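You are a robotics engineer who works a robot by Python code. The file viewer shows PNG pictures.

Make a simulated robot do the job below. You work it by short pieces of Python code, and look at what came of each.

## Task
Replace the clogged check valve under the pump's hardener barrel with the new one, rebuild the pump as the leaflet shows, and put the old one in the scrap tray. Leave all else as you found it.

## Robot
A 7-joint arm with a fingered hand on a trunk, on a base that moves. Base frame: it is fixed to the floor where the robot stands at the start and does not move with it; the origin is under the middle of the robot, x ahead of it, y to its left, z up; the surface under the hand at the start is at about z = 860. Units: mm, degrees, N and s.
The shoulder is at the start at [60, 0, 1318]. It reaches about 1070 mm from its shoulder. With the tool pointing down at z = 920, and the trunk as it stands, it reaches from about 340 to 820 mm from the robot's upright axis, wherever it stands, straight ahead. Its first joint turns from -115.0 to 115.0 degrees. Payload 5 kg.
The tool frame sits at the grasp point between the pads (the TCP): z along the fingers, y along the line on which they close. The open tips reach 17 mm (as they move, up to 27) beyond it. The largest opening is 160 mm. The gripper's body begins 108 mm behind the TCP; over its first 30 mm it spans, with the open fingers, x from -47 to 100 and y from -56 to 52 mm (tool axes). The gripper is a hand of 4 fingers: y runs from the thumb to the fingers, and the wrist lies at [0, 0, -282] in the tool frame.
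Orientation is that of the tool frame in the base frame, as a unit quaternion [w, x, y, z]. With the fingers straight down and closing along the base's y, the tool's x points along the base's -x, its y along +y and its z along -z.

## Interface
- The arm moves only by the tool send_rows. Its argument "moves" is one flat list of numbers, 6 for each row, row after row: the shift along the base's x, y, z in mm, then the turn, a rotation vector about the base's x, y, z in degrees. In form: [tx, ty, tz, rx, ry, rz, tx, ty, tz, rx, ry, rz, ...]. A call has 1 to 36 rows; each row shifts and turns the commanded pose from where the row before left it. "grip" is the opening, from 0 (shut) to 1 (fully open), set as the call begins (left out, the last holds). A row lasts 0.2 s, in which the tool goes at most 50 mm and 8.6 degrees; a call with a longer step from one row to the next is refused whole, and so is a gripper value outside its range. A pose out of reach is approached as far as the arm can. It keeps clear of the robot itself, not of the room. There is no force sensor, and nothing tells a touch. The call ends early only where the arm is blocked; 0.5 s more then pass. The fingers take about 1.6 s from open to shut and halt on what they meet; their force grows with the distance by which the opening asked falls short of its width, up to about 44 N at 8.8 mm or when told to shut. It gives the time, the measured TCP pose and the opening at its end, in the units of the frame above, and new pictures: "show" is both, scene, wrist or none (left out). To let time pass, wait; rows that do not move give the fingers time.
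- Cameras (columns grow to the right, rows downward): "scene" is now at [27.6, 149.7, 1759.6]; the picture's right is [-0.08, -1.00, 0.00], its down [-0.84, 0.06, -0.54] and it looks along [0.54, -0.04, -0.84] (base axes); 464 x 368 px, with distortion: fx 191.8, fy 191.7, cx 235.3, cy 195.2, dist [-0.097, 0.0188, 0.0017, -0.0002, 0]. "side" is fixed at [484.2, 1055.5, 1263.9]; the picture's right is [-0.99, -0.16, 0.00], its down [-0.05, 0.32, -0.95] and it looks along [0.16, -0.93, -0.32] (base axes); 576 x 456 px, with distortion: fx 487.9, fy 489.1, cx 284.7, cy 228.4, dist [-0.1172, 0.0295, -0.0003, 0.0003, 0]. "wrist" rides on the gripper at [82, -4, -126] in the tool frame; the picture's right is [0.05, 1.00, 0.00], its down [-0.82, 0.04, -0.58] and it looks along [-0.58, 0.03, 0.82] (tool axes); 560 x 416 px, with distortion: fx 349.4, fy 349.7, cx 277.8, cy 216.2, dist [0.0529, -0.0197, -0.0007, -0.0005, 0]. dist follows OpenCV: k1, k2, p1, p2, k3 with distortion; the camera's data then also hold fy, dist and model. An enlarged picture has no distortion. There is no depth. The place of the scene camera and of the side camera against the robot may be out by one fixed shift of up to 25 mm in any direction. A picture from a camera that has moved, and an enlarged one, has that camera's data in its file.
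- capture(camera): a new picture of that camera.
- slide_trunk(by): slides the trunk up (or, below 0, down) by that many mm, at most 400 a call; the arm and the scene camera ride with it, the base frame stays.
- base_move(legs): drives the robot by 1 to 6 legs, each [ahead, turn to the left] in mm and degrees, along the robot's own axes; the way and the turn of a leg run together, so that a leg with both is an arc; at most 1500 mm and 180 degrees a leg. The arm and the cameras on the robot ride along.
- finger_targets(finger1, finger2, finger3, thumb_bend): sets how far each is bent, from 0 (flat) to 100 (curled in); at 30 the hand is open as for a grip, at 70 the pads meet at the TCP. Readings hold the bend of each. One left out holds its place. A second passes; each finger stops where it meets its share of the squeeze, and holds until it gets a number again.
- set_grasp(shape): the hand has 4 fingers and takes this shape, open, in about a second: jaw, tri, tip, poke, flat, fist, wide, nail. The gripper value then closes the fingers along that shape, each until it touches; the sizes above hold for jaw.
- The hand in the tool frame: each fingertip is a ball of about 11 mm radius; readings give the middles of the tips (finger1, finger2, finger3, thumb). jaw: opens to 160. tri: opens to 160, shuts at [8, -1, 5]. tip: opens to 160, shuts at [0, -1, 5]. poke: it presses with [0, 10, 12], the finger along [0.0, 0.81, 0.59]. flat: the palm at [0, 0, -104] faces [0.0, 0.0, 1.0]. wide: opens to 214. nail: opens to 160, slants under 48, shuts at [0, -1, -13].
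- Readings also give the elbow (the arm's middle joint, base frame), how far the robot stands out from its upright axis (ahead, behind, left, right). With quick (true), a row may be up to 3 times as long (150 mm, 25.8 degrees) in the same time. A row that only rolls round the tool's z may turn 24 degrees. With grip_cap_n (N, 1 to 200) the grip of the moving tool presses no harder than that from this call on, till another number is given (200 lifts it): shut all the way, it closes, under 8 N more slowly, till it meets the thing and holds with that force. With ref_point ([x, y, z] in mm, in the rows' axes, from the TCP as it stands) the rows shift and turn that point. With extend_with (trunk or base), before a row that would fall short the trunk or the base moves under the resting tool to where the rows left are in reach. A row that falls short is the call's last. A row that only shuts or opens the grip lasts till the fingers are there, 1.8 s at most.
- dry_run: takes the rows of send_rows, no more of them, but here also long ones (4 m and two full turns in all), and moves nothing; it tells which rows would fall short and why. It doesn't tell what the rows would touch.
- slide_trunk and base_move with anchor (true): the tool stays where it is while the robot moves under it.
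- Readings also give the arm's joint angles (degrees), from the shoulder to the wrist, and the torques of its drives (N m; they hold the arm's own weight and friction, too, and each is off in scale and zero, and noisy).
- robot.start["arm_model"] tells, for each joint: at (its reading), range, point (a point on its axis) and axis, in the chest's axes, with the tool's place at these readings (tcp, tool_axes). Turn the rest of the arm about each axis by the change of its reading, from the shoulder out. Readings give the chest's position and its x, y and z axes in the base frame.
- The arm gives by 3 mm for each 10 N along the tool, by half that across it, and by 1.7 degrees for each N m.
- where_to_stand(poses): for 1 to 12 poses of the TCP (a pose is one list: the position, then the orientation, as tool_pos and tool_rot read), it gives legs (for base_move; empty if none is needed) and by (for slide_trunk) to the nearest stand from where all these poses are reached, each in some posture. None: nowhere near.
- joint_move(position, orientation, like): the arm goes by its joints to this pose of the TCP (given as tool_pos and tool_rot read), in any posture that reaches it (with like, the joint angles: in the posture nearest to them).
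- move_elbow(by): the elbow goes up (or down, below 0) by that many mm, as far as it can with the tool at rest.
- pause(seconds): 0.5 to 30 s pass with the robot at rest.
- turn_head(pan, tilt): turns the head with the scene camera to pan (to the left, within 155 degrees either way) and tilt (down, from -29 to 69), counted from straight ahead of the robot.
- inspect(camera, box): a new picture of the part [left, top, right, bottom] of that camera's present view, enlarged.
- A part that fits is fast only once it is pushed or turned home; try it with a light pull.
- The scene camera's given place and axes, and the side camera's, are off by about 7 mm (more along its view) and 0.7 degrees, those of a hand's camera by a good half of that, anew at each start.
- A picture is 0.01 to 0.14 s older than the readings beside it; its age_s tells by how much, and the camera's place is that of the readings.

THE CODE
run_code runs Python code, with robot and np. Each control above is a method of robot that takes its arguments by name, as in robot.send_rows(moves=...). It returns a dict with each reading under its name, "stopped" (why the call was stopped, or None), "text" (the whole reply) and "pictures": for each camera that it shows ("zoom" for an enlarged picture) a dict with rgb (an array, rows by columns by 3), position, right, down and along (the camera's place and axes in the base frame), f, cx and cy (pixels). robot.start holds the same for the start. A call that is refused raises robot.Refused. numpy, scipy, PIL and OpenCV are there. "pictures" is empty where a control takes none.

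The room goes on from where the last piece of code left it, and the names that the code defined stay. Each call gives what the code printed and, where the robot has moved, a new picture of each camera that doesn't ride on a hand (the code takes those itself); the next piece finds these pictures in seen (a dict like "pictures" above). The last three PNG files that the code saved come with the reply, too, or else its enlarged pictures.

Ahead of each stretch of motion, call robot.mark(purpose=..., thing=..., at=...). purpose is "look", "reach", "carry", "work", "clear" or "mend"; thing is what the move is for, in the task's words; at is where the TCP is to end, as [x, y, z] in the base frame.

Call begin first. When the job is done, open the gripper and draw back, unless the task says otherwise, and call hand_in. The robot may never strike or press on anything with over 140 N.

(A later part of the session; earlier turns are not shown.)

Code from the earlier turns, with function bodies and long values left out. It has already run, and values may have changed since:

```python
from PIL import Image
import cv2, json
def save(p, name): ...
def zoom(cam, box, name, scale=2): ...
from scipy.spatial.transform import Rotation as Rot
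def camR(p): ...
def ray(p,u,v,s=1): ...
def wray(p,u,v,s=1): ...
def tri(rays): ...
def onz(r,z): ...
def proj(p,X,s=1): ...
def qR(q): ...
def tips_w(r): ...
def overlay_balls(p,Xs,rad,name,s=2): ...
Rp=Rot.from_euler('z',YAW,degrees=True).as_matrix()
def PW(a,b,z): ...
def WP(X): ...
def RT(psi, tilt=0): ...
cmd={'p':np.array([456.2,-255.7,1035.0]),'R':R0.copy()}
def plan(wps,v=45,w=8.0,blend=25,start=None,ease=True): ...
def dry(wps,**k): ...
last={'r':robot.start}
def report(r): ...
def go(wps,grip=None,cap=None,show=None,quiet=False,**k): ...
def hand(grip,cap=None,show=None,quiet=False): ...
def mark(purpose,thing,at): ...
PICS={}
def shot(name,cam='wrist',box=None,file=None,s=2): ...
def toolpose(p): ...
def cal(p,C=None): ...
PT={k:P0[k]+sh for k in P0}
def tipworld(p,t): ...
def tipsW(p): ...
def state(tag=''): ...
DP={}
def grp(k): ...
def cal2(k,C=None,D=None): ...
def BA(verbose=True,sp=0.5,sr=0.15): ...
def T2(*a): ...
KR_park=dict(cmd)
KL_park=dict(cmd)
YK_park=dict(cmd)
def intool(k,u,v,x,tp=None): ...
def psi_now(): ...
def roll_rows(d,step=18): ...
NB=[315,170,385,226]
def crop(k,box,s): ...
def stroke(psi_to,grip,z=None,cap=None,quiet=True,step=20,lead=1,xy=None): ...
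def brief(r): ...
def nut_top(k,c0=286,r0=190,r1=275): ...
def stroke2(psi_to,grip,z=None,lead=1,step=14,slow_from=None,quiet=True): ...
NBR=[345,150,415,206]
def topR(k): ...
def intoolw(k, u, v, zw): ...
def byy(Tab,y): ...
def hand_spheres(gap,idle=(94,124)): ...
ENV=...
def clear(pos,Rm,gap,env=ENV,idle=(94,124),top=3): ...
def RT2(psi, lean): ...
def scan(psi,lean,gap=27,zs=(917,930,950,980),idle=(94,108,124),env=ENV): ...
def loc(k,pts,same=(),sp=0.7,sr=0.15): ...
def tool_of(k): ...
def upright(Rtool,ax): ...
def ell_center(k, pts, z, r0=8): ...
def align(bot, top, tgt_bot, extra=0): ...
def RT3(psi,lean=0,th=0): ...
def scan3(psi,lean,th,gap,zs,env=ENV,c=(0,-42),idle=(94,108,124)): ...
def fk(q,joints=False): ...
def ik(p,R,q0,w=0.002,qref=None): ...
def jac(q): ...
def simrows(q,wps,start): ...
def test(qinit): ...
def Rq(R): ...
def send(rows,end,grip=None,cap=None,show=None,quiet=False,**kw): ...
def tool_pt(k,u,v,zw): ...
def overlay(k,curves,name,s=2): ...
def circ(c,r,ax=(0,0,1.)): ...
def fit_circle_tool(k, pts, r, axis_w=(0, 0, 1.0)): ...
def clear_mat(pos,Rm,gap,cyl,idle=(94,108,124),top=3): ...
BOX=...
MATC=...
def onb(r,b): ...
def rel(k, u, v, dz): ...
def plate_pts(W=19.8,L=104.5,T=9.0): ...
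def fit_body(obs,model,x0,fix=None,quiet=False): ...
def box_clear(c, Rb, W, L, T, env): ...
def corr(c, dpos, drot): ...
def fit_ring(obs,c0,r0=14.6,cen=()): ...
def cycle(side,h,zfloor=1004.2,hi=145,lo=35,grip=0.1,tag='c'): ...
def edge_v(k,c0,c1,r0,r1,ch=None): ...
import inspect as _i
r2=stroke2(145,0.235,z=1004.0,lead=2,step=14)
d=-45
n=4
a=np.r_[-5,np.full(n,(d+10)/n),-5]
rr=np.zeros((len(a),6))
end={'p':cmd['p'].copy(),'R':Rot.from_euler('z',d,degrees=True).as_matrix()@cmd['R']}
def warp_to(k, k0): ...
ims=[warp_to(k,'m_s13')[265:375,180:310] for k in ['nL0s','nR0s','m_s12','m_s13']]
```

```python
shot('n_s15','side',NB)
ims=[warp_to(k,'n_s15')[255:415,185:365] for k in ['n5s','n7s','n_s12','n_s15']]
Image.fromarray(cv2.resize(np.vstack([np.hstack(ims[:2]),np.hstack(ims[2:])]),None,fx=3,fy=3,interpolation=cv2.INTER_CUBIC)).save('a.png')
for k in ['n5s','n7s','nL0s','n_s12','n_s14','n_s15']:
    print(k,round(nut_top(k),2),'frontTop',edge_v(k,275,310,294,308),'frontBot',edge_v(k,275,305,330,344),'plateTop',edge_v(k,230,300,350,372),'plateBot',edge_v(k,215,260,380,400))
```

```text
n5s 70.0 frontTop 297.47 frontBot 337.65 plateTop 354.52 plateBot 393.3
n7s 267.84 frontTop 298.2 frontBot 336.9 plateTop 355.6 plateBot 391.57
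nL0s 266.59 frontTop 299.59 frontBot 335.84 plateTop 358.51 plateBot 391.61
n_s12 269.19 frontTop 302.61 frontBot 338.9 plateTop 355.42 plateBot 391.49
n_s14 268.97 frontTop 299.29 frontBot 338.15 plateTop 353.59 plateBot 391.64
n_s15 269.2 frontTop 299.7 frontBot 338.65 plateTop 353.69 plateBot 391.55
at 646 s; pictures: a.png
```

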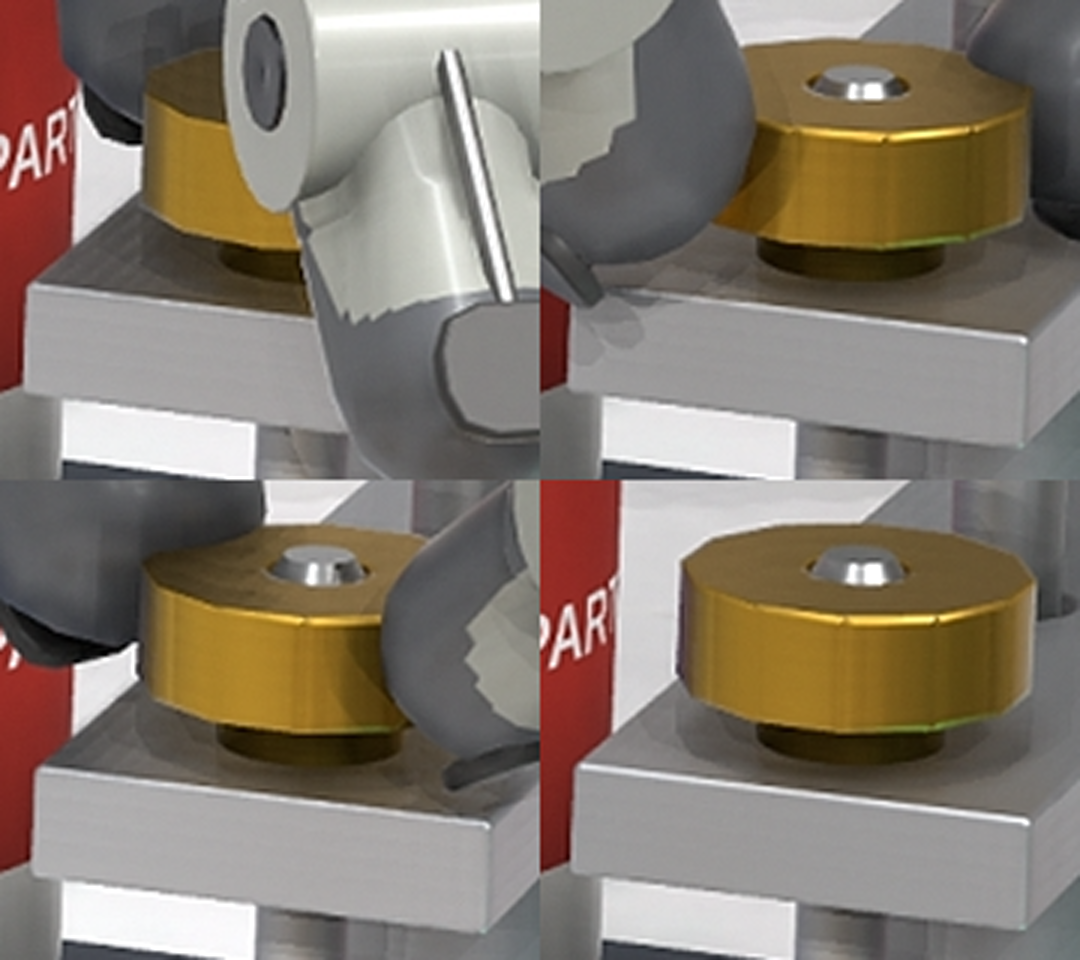

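```python
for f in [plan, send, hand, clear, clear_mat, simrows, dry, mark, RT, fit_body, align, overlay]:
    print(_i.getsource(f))
print(WP(YK_park) if np.ndim(YK_park)==1 else YK_park, WP(KR_park), WP(KL_park))
print([k for k in PICS if k[0] in 'yk'])
```

```text
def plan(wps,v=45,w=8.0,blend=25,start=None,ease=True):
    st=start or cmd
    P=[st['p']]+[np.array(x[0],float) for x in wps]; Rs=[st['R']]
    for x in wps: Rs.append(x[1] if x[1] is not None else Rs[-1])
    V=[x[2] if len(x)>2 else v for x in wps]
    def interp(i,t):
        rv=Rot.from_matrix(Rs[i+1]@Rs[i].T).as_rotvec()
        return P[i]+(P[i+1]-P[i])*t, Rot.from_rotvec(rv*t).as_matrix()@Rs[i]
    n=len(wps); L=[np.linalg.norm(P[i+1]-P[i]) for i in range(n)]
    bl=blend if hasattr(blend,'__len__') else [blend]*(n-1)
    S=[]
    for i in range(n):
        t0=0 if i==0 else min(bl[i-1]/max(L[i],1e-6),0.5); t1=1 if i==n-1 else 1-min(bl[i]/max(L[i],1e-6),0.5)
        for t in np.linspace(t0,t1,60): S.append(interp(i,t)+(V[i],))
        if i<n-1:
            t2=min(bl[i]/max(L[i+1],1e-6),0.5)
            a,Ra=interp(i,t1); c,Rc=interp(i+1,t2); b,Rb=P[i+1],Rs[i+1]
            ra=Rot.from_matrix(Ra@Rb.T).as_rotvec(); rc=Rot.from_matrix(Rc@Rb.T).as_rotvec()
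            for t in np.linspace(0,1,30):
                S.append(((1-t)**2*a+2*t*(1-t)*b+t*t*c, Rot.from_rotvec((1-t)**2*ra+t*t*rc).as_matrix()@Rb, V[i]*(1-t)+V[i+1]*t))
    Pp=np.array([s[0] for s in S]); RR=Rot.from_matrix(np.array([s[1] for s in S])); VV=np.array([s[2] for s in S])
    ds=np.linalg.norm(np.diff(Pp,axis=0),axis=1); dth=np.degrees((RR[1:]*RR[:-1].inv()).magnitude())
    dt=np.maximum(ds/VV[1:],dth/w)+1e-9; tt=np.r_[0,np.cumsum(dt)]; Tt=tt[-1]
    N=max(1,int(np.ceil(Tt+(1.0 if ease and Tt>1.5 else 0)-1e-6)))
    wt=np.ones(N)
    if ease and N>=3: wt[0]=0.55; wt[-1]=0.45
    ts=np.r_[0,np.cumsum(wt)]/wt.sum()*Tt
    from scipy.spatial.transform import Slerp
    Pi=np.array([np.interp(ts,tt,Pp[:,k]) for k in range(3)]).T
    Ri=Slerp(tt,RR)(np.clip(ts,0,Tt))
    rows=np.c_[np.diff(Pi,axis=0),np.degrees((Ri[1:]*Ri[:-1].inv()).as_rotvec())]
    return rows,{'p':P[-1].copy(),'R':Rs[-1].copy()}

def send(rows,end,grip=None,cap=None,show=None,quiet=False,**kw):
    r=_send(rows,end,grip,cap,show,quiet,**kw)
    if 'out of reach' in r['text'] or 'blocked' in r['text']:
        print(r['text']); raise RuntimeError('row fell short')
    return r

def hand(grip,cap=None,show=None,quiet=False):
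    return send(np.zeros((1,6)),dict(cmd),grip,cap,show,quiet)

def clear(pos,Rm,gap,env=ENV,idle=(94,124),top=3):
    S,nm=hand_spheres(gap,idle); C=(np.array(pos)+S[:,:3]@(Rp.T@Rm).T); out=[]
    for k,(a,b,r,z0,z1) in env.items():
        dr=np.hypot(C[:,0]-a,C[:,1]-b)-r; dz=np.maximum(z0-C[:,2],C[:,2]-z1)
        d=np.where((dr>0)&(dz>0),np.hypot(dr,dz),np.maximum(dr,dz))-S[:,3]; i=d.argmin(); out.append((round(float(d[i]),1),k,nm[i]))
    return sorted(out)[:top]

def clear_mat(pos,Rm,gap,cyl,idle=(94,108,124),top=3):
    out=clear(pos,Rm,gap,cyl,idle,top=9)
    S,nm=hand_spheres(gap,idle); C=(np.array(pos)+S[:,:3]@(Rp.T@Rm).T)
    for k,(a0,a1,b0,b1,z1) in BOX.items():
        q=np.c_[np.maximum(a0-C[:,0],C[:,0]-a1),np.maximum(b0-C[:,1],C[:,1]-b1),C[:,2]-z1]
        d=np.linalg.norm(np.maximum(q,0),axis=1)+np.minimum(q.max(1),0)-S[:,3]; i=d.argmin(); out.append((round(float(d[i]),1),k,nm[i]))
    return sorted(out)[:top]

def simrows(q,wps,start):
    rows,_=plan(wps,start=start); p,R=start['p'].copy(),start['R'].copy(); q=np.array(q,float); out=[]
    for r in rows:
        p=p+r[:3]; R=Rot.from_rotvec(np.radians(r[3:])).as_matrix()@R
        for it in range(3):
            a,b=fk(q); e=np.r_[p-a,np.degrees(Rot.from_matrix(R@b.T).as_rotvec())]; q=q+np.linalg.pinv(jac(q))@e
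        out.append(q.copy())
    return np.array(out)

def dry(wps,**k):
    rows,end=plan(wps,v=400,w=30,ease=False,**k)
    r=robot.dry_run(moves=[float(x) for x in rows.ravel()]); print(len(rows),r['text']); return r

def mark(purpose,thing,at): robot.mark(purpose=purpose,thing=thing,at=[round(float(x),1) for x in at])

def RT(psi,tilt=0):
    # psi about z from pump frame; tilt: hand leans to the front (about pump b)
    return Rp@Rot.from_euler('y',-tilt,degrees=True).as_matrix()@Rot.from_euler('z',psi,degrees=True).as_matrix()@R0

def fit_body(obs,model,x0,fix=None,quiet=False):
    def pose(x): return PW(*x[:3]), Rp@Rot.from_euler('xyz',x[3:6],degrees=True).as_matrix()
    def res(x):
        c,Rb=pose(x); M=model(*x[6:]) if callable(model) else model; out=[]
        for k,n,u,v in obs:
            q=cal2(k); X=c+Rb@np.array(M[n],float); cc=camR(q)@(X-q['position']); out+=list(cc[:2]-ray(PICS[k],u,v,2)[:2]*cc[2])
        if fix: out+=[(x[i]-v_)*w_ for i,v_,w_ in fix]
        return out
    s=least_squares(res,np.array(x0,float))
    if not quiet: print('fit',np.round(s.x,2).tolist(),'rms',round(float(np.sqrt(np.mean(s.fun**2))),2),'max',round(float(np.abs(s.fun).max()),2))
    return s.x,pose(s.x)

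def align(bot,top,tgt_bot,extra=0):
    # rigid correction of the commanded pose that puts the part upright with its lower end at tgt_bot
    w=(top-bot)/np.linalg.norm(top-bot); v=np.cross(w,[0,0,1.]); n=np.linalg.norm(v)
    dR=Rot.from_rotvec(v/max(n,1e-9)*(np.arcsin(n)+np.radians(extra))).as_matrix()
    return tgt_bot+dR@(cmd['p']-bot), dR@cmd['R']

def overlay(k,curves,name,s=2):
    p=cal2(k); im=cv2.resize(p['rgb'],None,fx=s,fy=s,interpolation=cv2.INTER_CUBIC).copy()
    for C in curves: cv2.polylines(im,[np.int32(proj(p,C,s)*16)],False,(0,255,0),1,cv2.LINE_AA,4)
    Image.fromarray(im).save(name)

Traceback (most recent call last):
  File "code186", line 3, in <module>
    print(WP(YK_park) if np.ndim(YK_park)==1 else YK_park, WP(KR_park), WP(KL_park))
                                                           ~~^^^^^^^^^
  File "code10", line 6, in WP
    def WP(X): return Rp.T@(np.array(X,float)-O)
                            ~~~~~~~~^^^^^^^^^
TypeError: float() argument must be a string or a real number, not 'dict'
at 646 s; pictures: none, as the robot has not moved
```

```python
for d in (YK_park,KR_park,KL_park): print({k:(np.round(WP(v),1) if k=='p' else '') for k,v in d.items()})
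print([(k,PICS[k]['cam'],PICS[k]['read']['time'],np.round(WP(PICS[k]['cmd']['p']),1).tolist()) for k in PICS if k[0] in 'yk' and 'cmd' in PICS[k]])
print(ENV,MATC,BOX)
shot('mat9','side',[290,250,430,390],'a.png')
ks=[k for k in PICS if k[0]=='y' and PICS[k]['cam']=='wrist']
print(ks)
Image.fromarray(np.vstack([np.hstack([PICS[k]['rgb'][:414,:560] for k in ks[:2]]),np.hstack([PICS[k]['rgb'][:414,:560] for k in ks[-2:]])])).save('b.png')
```

```text
{'p': array([-54. , 327.2, 885.2]), 'R': ''}
{'p': array([ 16.7, 239.2, 890.3]), 'R': ''}
{'p': array([ 17. , 303. , 890.7]), 'R': ''}
[('k1', 'wrist', 4.0, [-0.3, -41.0, 1064.0]), ('k2', 'wrist', 5.3, [-0.3, -41.0, 1064.0]), ('k2s', 'side', 5.3, [-0.3, -41.0, 1064.0]), ('k3', 'wrist', 6.6, [2.7, -41.0, 1072.0]), ('k3s', 'side', 6.6, [2.7, -41.0, 1072.0]), ('kl1', 'wrist', 16.2, [3.5, 42.1, 1064.0]), ('kl2', 'wrist', 17.5, [3.5, 42.1, 1064.0]), ('kl3', 'side', 18.6, [3.5, 42.1, 1073.0]), ('kl4', 'wrist', 23.0, [17.0, 303.0, 890.7]), ('y0', 'wrist', 25.9, [0.0, 0.0, 1075.0]), ('y0s', 'side', 25.9, [0.0, 0.0, 1075.0]), ('y1', 'wrist', 26.9, [0.0, 0.0, 1036.8]), ('y2', 'wrist', 28.1, [0.0, 0.0, 1036.8]), ('y3', 'wrist', 29.4, [0.0, 0.0, 1068.0]), ('y3s', 'side', 29.4, [0.0, 0.0, 1068.0]), ('y4', 'wrist', 32.5, [-54.0, 326.5, 896.0]), ('y4s', 'side', 32.5, [-54.0, 326.5, 896.0]), ('y5s', 'side', 33.5, [-54.0, 327.2, 885.2]), ('y5', 'wrist', 34.9, [-54.0, 327.2, 885.2])]
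{'resR': (90, -42.1, 24.7, 900.0, 1026), 'lidR': (90, -42.1, 27.7, 1026, 1031), 'lkR': (90, -42.1, 9, 1031, 1045), 'resB': (90, 42.1, 24.7, 900.0, 1026), 'lidB': (90, 42.1, 27.7, 1026, 1031), 'lkB': (90, 42.1, 9, 1031, 1045), 'spR': (-52.6, -41.8, 9, 900.0, 932.3), 'spR2': (-70, -41.8, 4, 920, 929), 'spR3': (-85, -41.8, 5, 905, 929), 'spB': (-52.6, 41.8, 9, 900.0, 932.3), 'spB2': (-70, 41.8, 4, 920, 929), 'spB3': (-85, 41.8, 5, 905, 929), 'tieR': (0, -88, 4, 900.0, 1000), 'tieL': (0, 88, 4, 900.0, 1000), 'barL': (0, 42, 14.5, 900.0, 975), 'rodL': (0, 42, 6, 975, 1026), 'pinL': (0, 42, 5, 1026, 1051), 'barR': (0, -42, 16, 900, 975), 'rodR': (0.6, -41.5, 5, 975, 1026), 'pinR': (0.8, -41.5, 3, 1026, 1052), 'plate': (0, 88, 26, 974, 985), 'plateR': (0, -88, 26, 974, 985)} {'pegR': (5.9, 368.3, 4, 865, 880.4), 'knobL': (12, 305, 15, 865, 900), 'knobR': (12, 239, 15, 865, 900)} {'yoke': (-65, -41, 262, 391, 886.8), 'plate': (-137, -97, 221, 431, 885), 'railL': (-129, -34, 368, 379, 876), 'wood': (84, 126, 220, 317, 886)}
['y0', 'y1', 'y2', 'y3', 'y4', 'y5']
at 646 s; pictures: a.png, b.png
```

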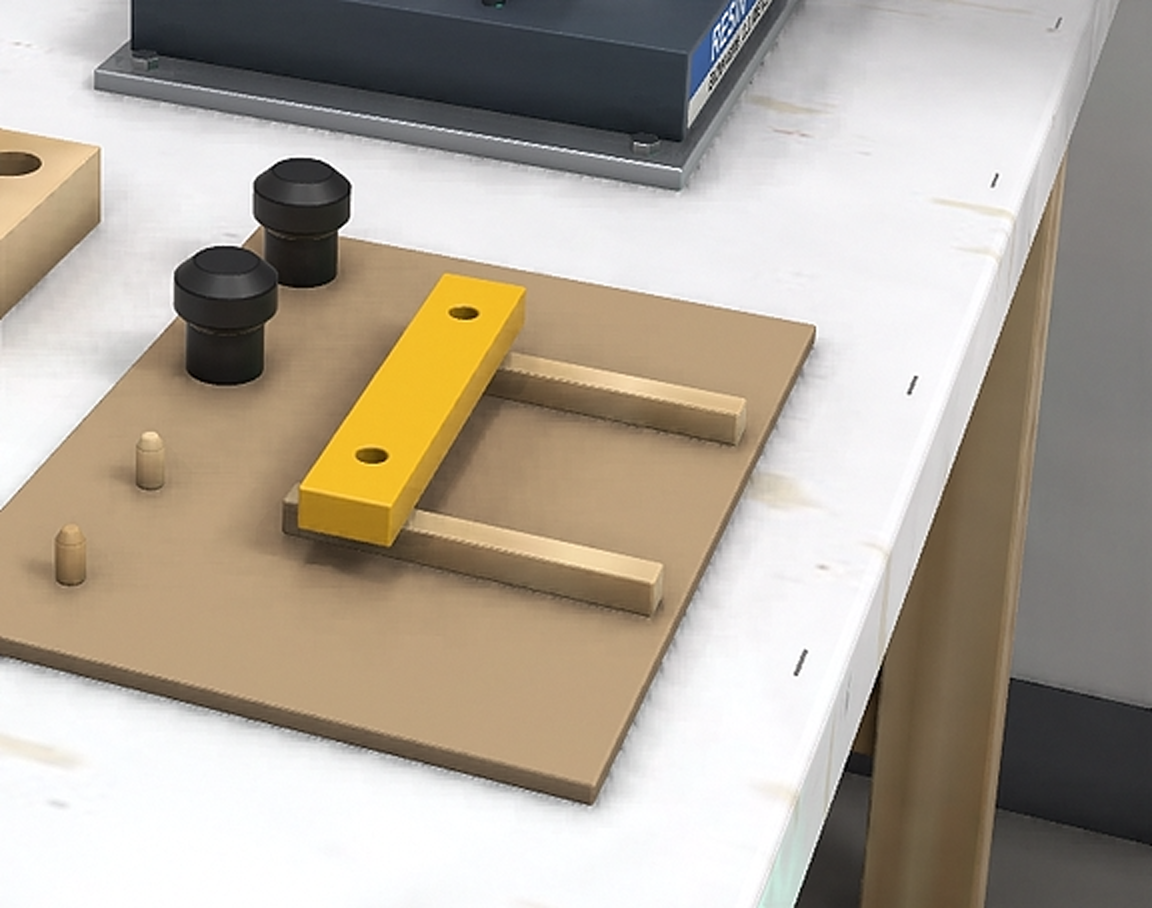

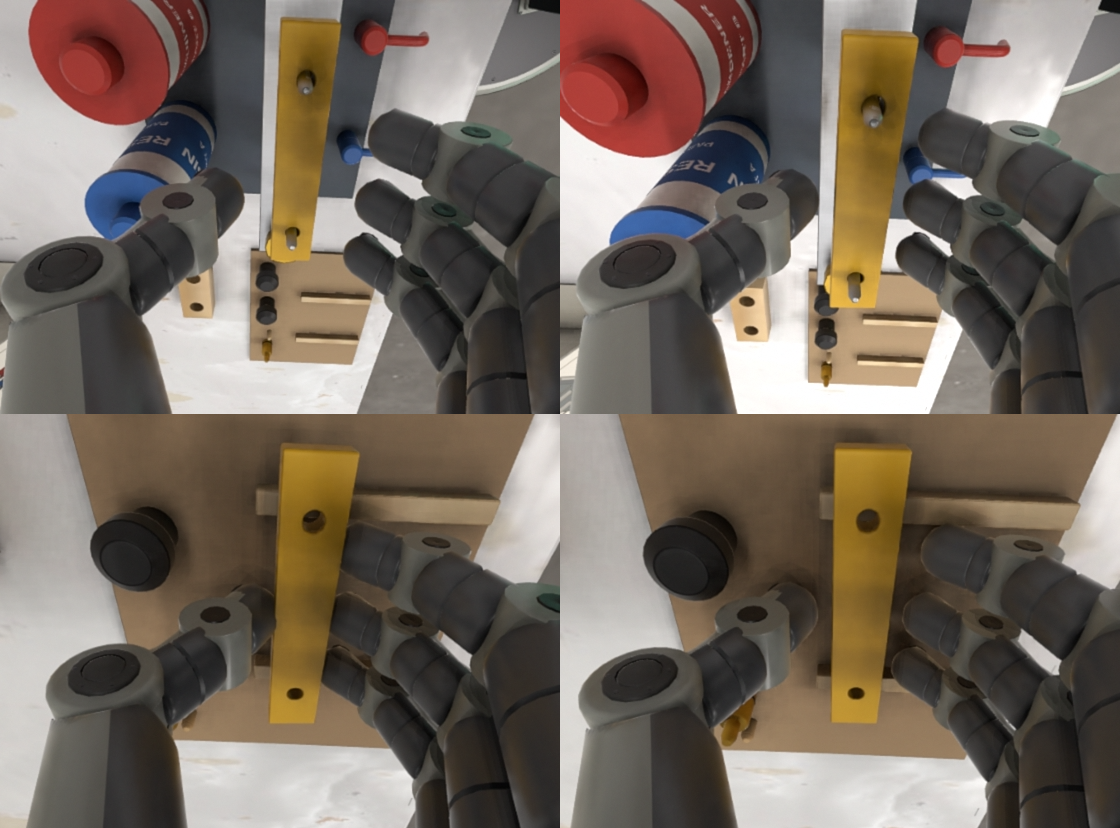

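```python
print([ (n,np.round(WP(PT[n]),1)) for n in ['railL_B','railL_F','railR_B','railR_F']])
RY=RT(91.5)
wps=[(PW(-0.1,-89.4,1020),None,14),(PW(-2,-89.4,1085),RY,35),(PW(-52,0,1100),RY),(PW(-52,200,1085),RY),(PW(-52,326,965),RY)]
rows,end=plan(wps,blend=[8,18,50,60]); print(len(rows))
p=cmd['p'].copy(); Rm=cmd['R'].copy()
ENV2=dict(ENV); ENV2.update({'nutL':(0.5,87.6,15,985,1000),'nutR':(0.1,-87.9,15,985,1000)})
for r_ in rows:
    p=p+r_[:3]; Rm=Rot.from_rotvec(np.radians(r_[3:])).as_matrix()@Rm
    print(np.round(WP(p),0), clear(WP(p),Rm,38,ENV2,top=2))
Q=simrows(last['r']['joint angles'],wps,dict(cmd)); print(np.round(Q[[0,len(Q)//2,-1]],0))
```

```text
[('railL_B', array([-34.4, 374.1, 876. ])), ('railL_F', array([-127.9,  373.3,  876. ])), ('railR_B', array([-34.4, 284.1, 876. ])), ('railR_F', array([-128.3,  283.5,  876. ]))]
15
[  -0.  -89. 1011.] [(4.9, 'nutR', 'f2'), (9.8, 'plateR', 'f2')]
[  -1.  -89. 1035.] [(22.1, 'nutR', 'f2'), (26.3, 'lidR', 'th')]
[  -2.  -89. 1068.] [(40.6, 'pinR', 'th'), (46.4, 'lidR', 'th')]
[ -15.  -66. 1089.] [(29.4, 'pinR', 'th'), (51.5, 'rodR', 'th')]
[ -35.  -29. 1095.] [(28.9, 'pinR', 'th'), (53.9, 'rodR', 'th')]
[ -48.   12. 1097.] [(39.9, 'pinL', 'th'), (56.2, 'pinR', 'th')]
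[ -52.   54. 1096.] [(33.6, 'pinL', 'th'), (56.8, 'rodL', 'th')]
[ -52.   96. 1093.] [(53.9, 'pinL', 'th'), (70.2, 'rodL', 'th')]
[ -52.  138. 1090.] [(83.1, 'nutL', 'th'), (88.1, 'tieL', 'th')]
[ -52.  180. 1082.] [(100.3, 'nutL', 'th'), (104.0, 'plate', 'th')]
[ -52.  218. 1064.] [(118.4, 'plate', 'th'), (120.5, 'nutL', 'th')]
[ -52.  251. 1037.] [(134.9, 'plate', 'th'), (141.8, 'nutL', 'th')]
[ -52.  281. 1007.] [(151.9, 'nutL', 'cam'), (156.6, 'pinL', 'cam')]
[-52. 312. 978.] [(149.7, 'nutL', 'cam'), (151.8, 'plate', 'cam')]
[-52. 326. 965.] [(152.1, 'nutL', 'cam'), (152.2, 'plate', 'cam')]
[[ 71.  58.  68. 129. 123. -64.  69.]
 [ 48.  44.  75. 128. 141. -63.  93.]
 [  4.  64.  55. 100. 132. -63. 110.]]
at 646 s; pictures: none, as the robot has not moved
```

```python
mark('clear','right brass nut',PW(-2,-89.4,1085))
r=hand(0.235,cap=20,quiet=True); print(r['finger_gap'])
wps=[(PW(-0.1,-89.4,1020),None,14),(PW(-2,-89.4,1085),RY,35),(PW(-52,0,1100),RY),(PW(-52,200,1085),RY),(PW(-52,326.5,960),RY)]
mark('reach','yellow yoke',PW(-52,326.8,888.3))
r=go(wps,grip=0.235,blend=[8,18,50,60])
r=robot.set_grasp(shape='jaw'); last['r']=r
shot('Y_w','wrist',None,'a.png'); shot('Y_s','side',[290,250,430,390],'b.png'); shot('n_s16','side',[315,165,405,237],'c.png'); state()
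```

```text
39.1
t 650.9 stop None pump [-51.7 329.9 959.1] err(pump) [ 0.3  3.4 -0.9] rot [0.07, 0.09, 0.28] gap 39.5
  tips [[29.7, 124.2, -13.7], [0.3, 28.9, 6.0], [-30.0, 123.8, -14.9], [0.4, -31.9, 4.6]] bend [1.0, 61.0, 2.0, 60.0]
  q [3.6, 65.1, 54.6, 99.4, 131.2, -63.3, 109.8] tau [-0.01, -26.65, 10.36, -2.72, 0.22, -0.03, 0.42]
 cam-derived TCP [-49.3 329.4 960.1] err [2.7 2.9 0.1] rot [0.01, 0.05, 0.22]
at 652 s; pictures: scene, side, a.png, b.png, c.png
```

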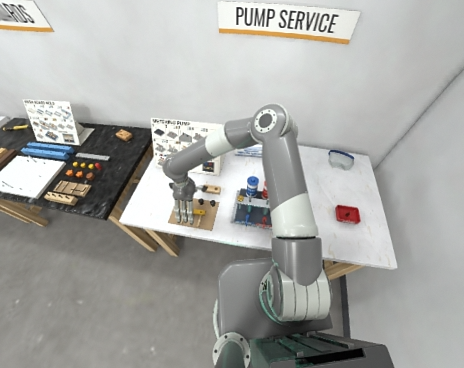

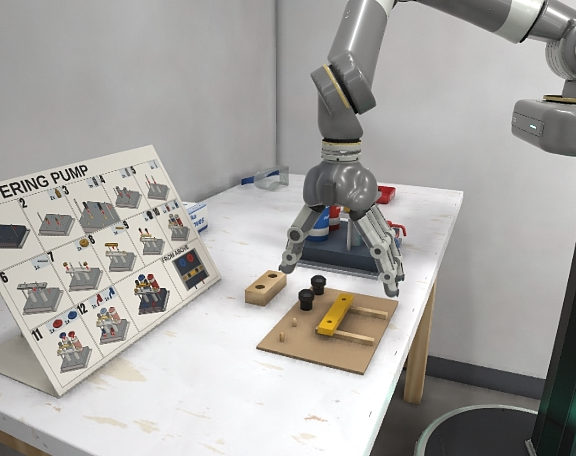

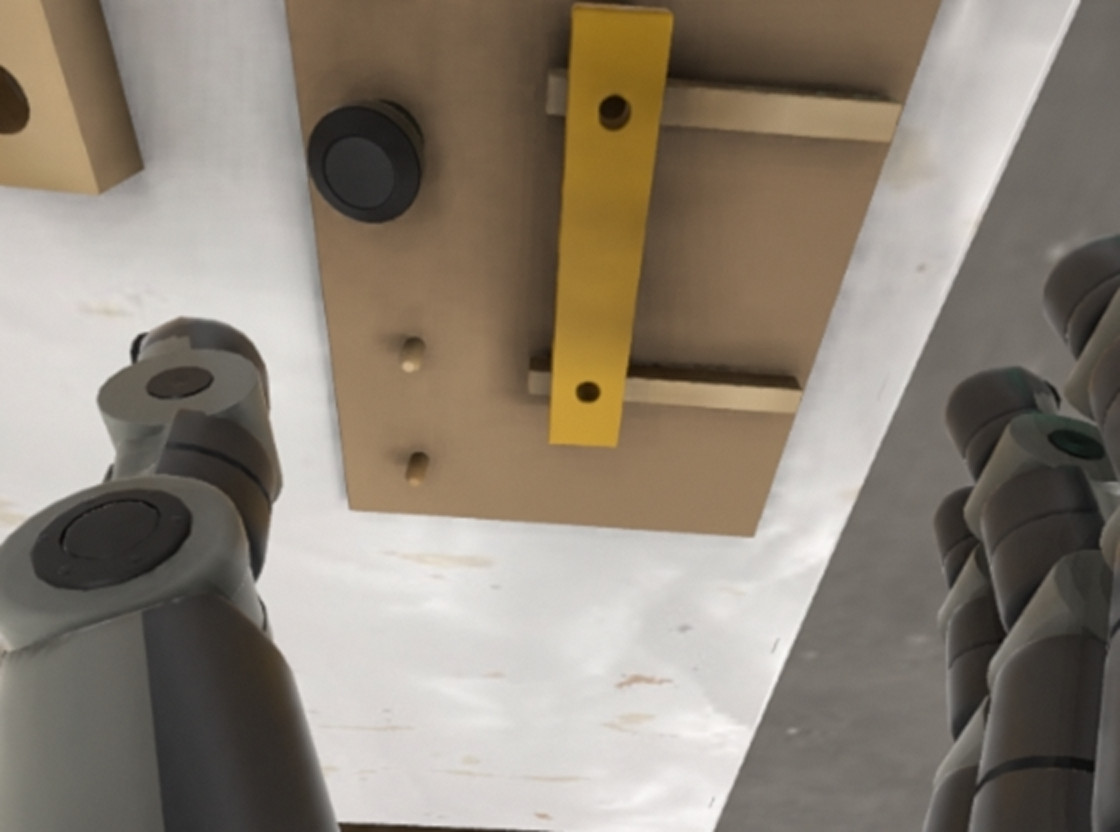

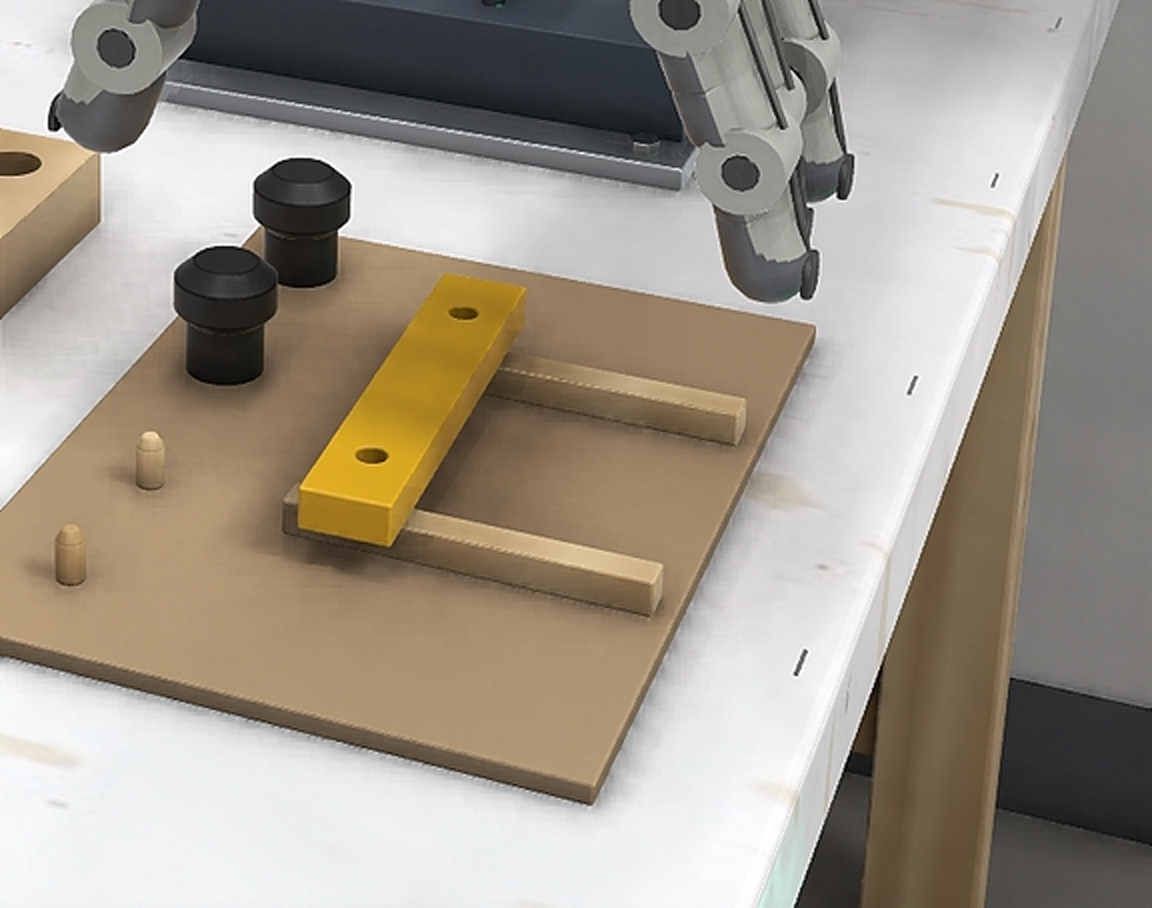

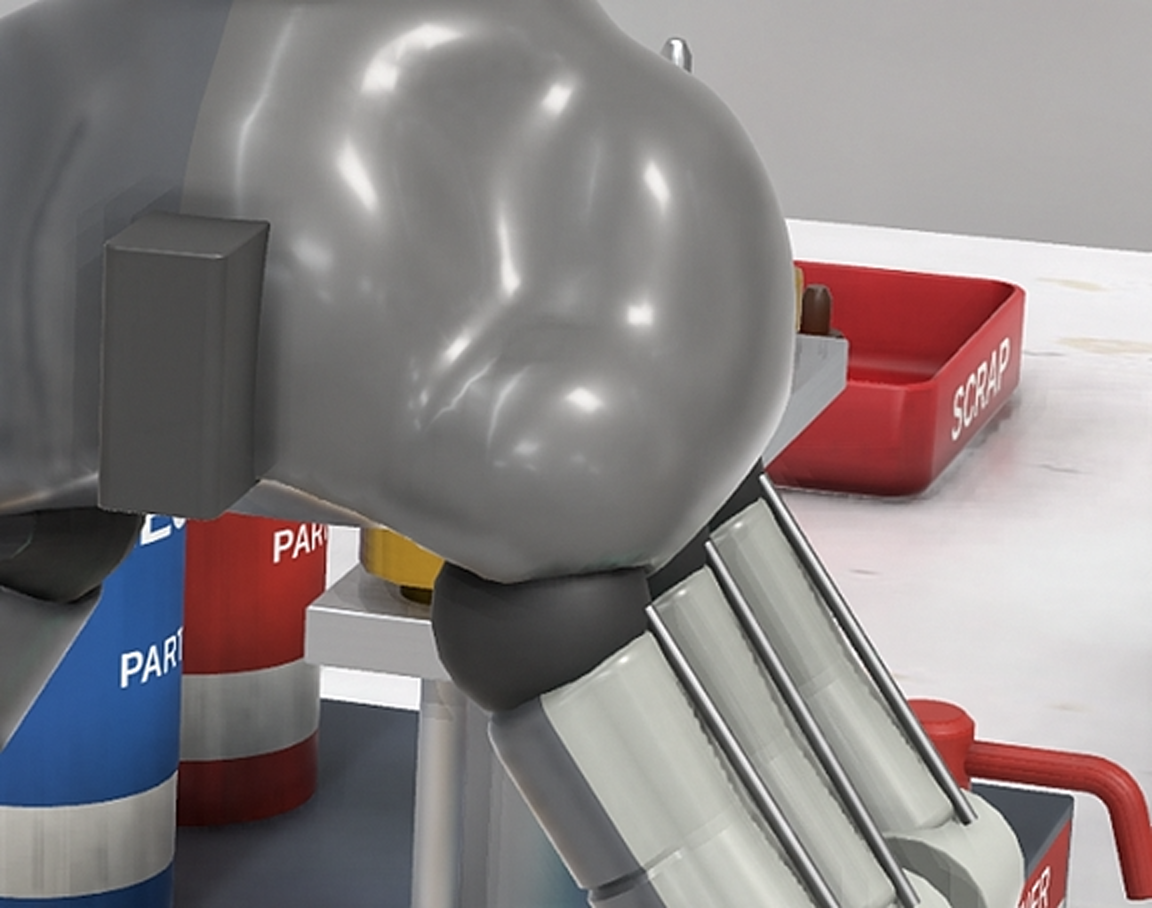

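```python
print('raw holes',WP(onz(wray(cal2('Y_w'),614,112,2),887.3)),WP(onz(wray(cal2('Y_w'),588,391,2),887.3)))
loc('Y_w',[('matBL',350,509),('matFL',754,536),('pegL',415,480),('pegR',410,364),('railR_F',895,123),('railL_F',800,401)])
for nm,(u,v),(us,vs) in [('hR',(614,112),(463,313)),('hL',(588,391),(371,455)),('cFL',(617,446),(390,506)),('cBL',(550,443),(300,488)),('cFR',(673,13),(525,288)),('cBR',(572,8),(443,275))]:
    X,e=T2(('Y_w',u,v),('Y_s',us,vs)); print(nm,WP(X),e,WP(onz(wray(cal2('Y_w'),u,v,2),887.3)))
X,e=T2(('Y_w',359,171),('Y_s',226,260)); print('knobL top',WP(X),e)
print(WP(onz(wray(cal2('Y_s'),303,169,2),899.0)),WP(onz(wray(cal2('Y_s'),226,260,2),899.0)))
```

```text
raw holes [-50.9 285.2 887.3] [-53.4 368.8 887.3]
loc Y_w [0.15, -0.5, 1.01] [-0.14, 0.01, 0.05] res [0.45, -0.19, -0.19, 0.12, -0.39, 0.11, -0.07, 0.47, 0.53, -0.31, -0.35, -0.18]
hR [-51.  284.6 887.6] [0.2, 0.2] [-50.8 284.7 887.3]
hL [-53.4 368.3 887.9] [0.1, 0.1] [-53.4 368.7 887.3]
cFL [-65.7 389.7 887.9] [0.0, 0.0] [-65.9 390.2 887.3]
cBL [-42.7 390.5 887.8] [0.1, 0.1] [-42.6 390.9 887.3]
cFR [-62.  262.4 887.2] [0.1, 0.1] [-61.9 262.4 887.3]
cBR [-38.3 263.3 886.9] [0.3, 0.3] [-38.  263.4 887.3]
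knobL top [ 12.1 301.5 898.7] [0.4, 0.4]
[ 12.9 237.2 899. ] [ 11.4 302.3 899. ]
at 652 s; pictures: none, as the robot has not moved
```

```python
RY=RT(91.6)
r=go([(PW(-52.6,326.2,915),RY,12),(PW(-52.6,326.2,888.5),RY,9)],grip=0.24,blend=5)
shot('Y_w2','wrist',None,'a.png'); shot('Y_s2','side',[290,250,430,390],'b.png'); state()
```

```text
t 653.9 stop None pump [-53.4 330.8 888.3] err(pump) [-0.8  4.6 -0.2] rot [0.07, 0.09, 0.09] gap 47.9
  tips [[30.2, 30.5, 5.7], [0.2, 31.2, 5.9], [-29.6, 31.2, 6.0], [0.5, -41.4, 3.9]] bend [60.0, 60.0, 60.0, 56.0]
  q [1.3, 72.1, 50.5, 96.9, 123.4, -58.7, 111.3] tau [0.14, -28.37, 9.75, -1.99, 0.15, 0.0, 0.42]
 cam-derived TCP [-53.7 330.5 889.5] err [-1.1  4.3  1. ] rot [-0.0, 0.08, 0.13]
at 654 s; pictures: scene, side, a.png, b.png
```

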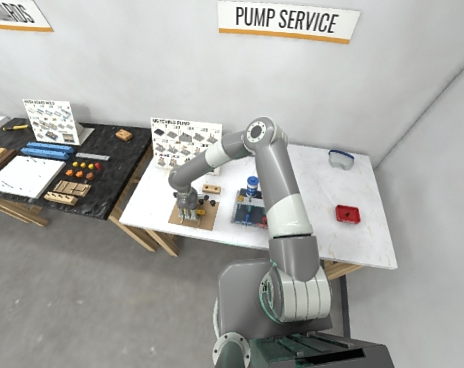

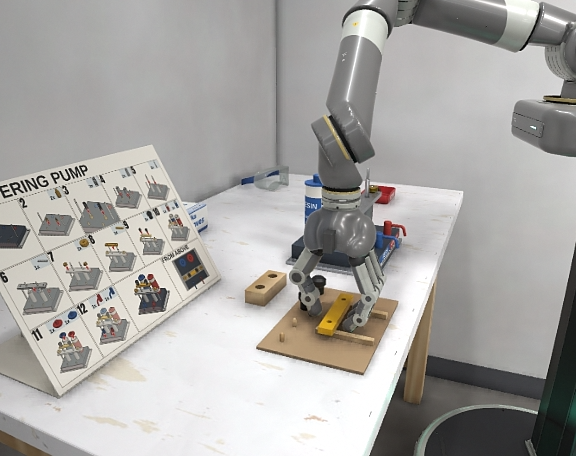

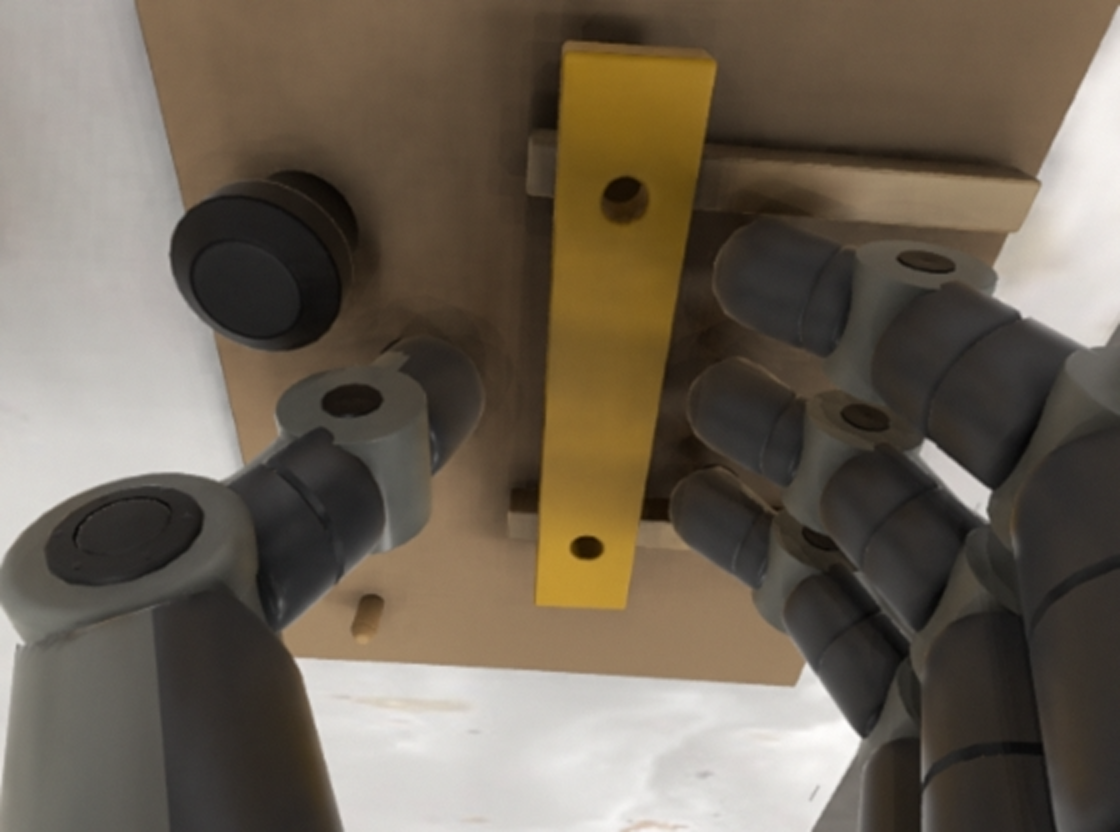

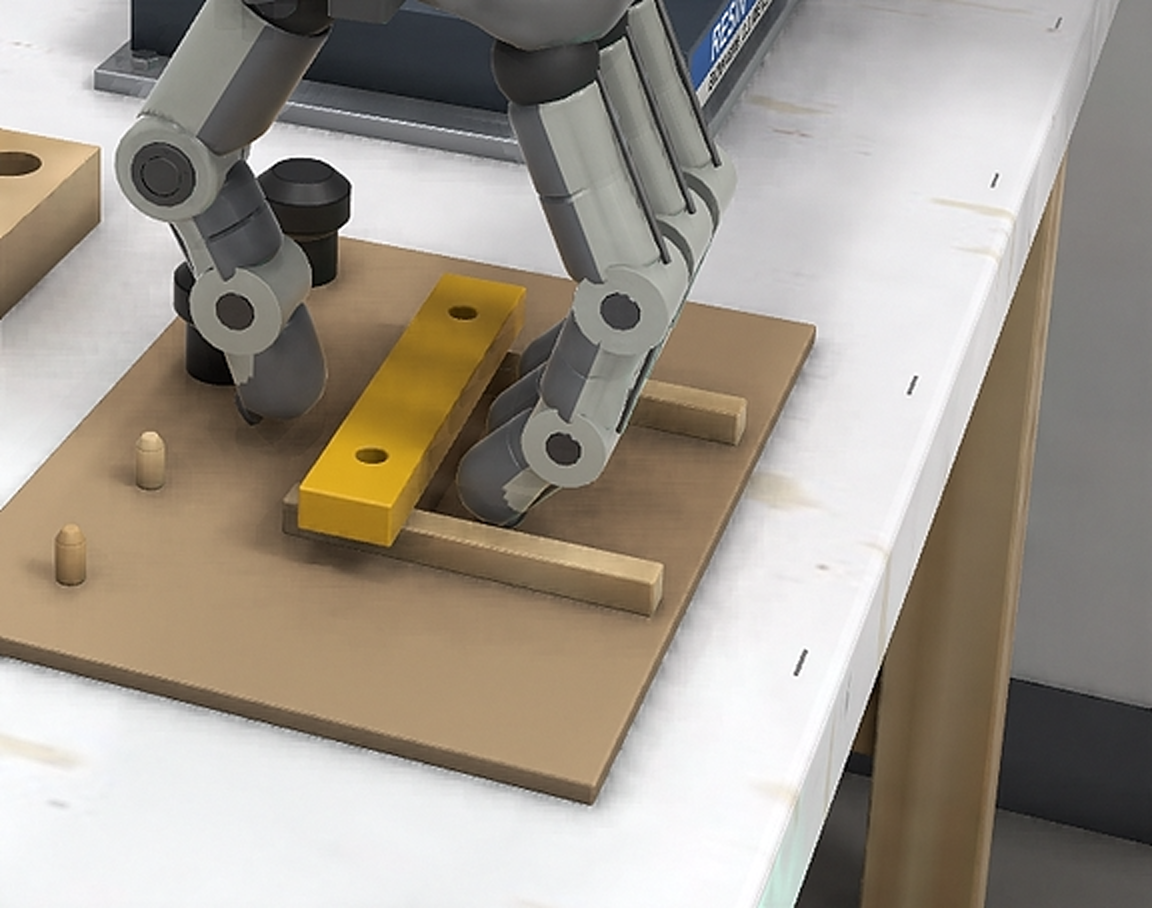

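```python
tgt=PW(-51.4,324.2,888.3); rows=np.zeros((4,6)); rows[0,:3]=tgt-cmd['p']
r=send(rows,{'p':tgt,'R':cmd['R'].copy()},0.05,15,None,False)
shot('Y_w3','wrist',None,'a.png'); shot('Y_s3','side',[290,250,430,390],'b.png'); state()
```

```text
t 655.3 stop None pump [-52.  327.7 888.5] err(pump) [-0.6  3.5  0.2] rot [0.07, 0.09, 0.09] gap 20.0
  tips [[29.7, 19.1, 6.4], [0.2, 17.2, 6.8], [-29.8, 16.7, 5.9], [-0.5, -23.9, 4.5]] bend [66.0, 66.0, 67.0, 64.0]
  q [1.6, 72.0, 50.4, 97.1, 123.4, -58.6, 111.2] tau [0.38, -26.93, 7.89, -2.38, 0.02, -0.79, 0.36]
 cam-derived TCP [-51.1 327.7 888.4] err [0.3 3.5 0.1] rot [0.04, 0.22, -0.04]
at 655 s; pictures: scene, side, a.png, b.png
```

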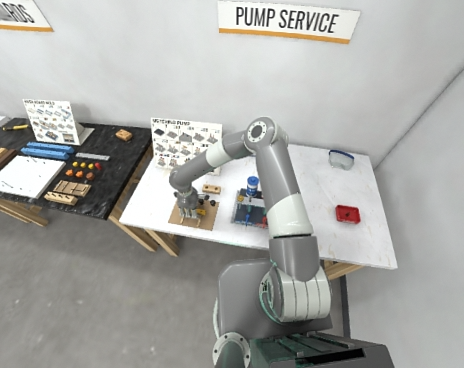

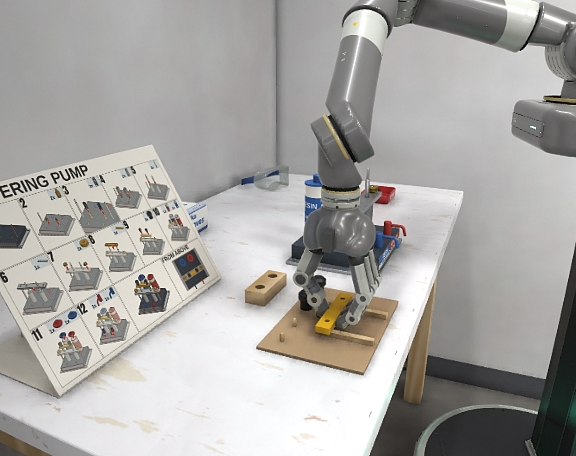

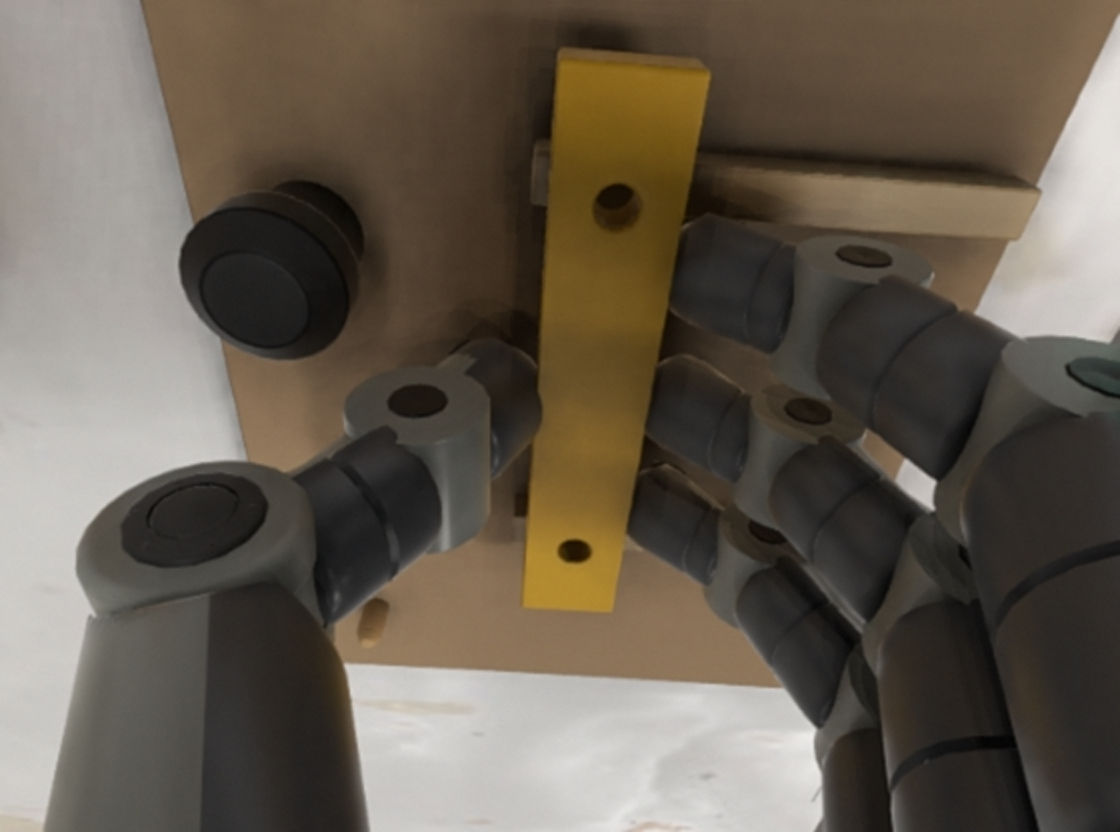

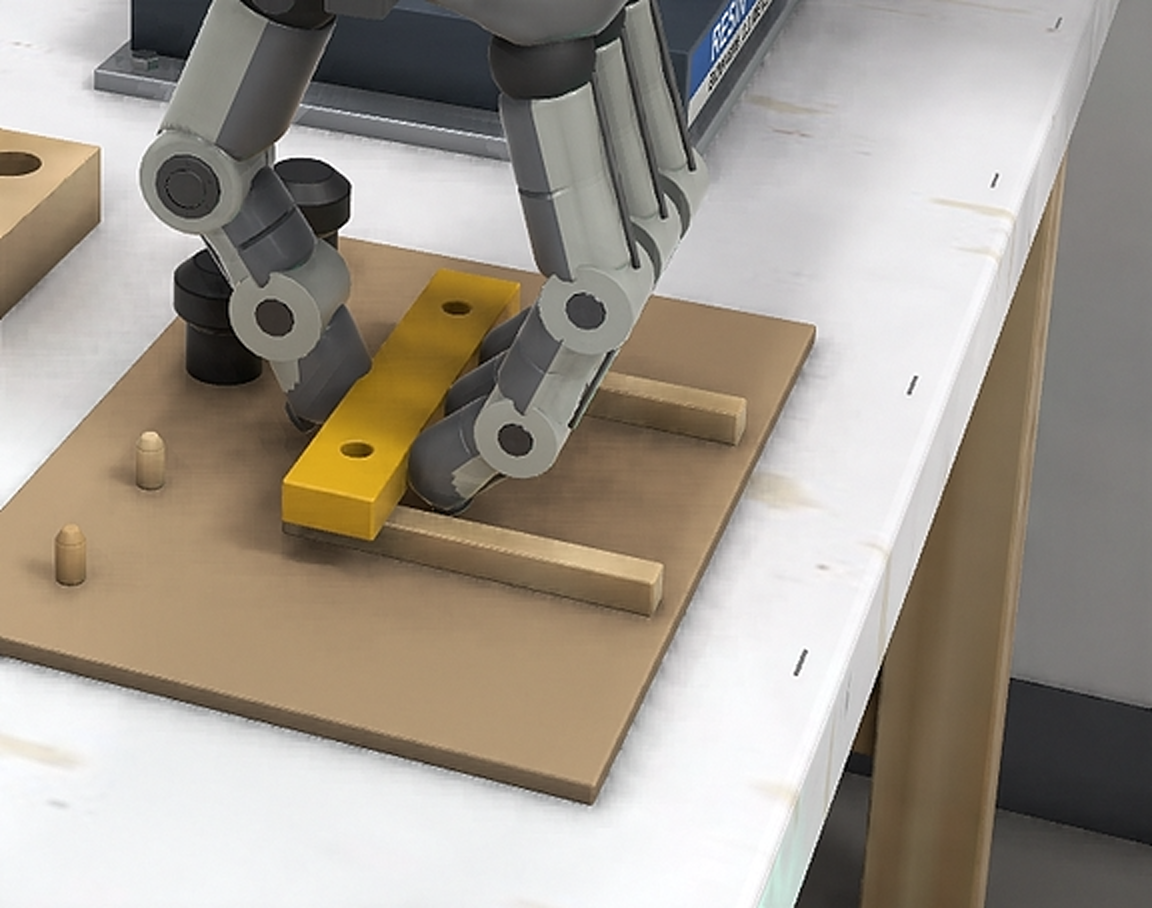

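```python
loc('Y_w3',[('matBL',344,662),('pegL',369,638),('railR_F',1031,213)])
YM={'hR':(0,-42,0),'hL':(0,42,0),'cFL':(-11.7,63.8,0),'cBL':(11.7,63.8,0),'cFR':(-11.7,-63.8,0),'cBR':(11.7,-63.8,0),'bFL':(-11.7,63.8,-11),'bBL':(11.7,63.8,-11)}
def YMf(w,l,t): return {'hR':(0,-42,0),'hL':(0,42,0),'cFL':(-w,l,0),'cBL':(w,l,0),'cFR':(-w,-l,0),'cBR':(w,-l,0),'bFL':(-w,l,-t),'bBL':(w,l,-t),'bFR':(-w,-l,-t),'bBR':(w,-l,-t)}
obs=[('Y_w3','hR',617,207),('Y_w3','hL',574,550),('Y_w3','cFL',613,611),('Y_w3','cBL',524,606),('Y_w3','cFR',711,71),('Y_w3','cBR',559,59),
     ('Y_s3','hR',456,308),('Y_s3','hL',357,449),('Y_s3','cFL',375,502),('Y_s3','cBL',283,483),('Y_s3','cFR',519,283),('Y_s3','cBR',438,268),('Y_s3','bFL',374,540),('Y_s3','bBL',282,520)]
x,(c,Rb)=fit_body(obs,YMf,[-50,326,888,0,0,1,11.7,63.8,11])
YD=x[6:]
tp,Rm=toolpose(PICS['Y_w3']); d=DP[grp('Y_w3')]; tp=tp+d[:3]
print('yoke top centre rel TCP',Rp.T@(c-tp),'TCP',WP(tp))
# pins
for k in ['m_s12','m_s13']: pass
print('pinR',WP(T2(('m_w4',155,748),('m_s4',374,298))[0]),'pinR side now',WP(onb(wray(cal2('m_s13'),376,296,2),-42)),'pinL',WP(onb(wray(cal2('m_s13'),213,415,2),41.5)))
```

```text
loc Y_w3 [2.93, -3.56, 4.08] [0.2, -0.97, -2.06] res [-7.32, -1.19, 6.64, 1.3, 0.31, -0.19]
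fit [-48.15, 324.44, 887.63, 0.29, 2.59, -0.26, 11.97, 64.47, 11.28] rms 1.15 max 2.59
yoke top centre rel TCP [ 0.   0.3 -4.8] TCP [-48.2 324.1 892.5]
pinR [   1.1  -41.9 1051.1] pinR side now [-455.3 -155.3 1051.5] pinL [-476.6  -74.5 1051.6]
at 655 s; pictures: none, as the robot has not moved
```

```python
DP.pop(grp('Y_w3'),None)
loc('Y_w3',[('pegL',369,638),('railR_F',1031,213)])
x,(c,Rb)=fit_body(obs,YMf,[-50,326,888,0,0,1,11.7,63.8,11])
YD=x[6:]
tp,Rm=toolpose(PICS['Y_w3']); d=DP[grp('Y_w3')]; tp=tp+d[:3]
print('yoke top centre rel TCP',Rp.T@(c-tp),'TCP',WP(tp))
print('pinR side now',onb(wray(cal2('m_s13'),376,296,2),-42),'pinL',onb(wray(cal2('m_s13'),213,415,2),41.5))
```

```text
loc Y_w3 [0.83, -0.44, 1.95] [0.14, -0.1, 0.03] res [-0.2, 0.26, 0.09, -0.16]
fit [-49.22, 326.26, 888.38, -0.04, 0.5, 0.58, 11.79, 63.82, 10.62] rms 0.2 max 0.62
yoke top centre rel TCP [ 1.1 -1.  -2. ] TCP [-50.3 327.3 890.3]
pinR side now [   0.7  -42.  1051.5] pinL [   0.5   41.5 1051.6]
at 655 s; pictures: none, as the robot has not moved
```

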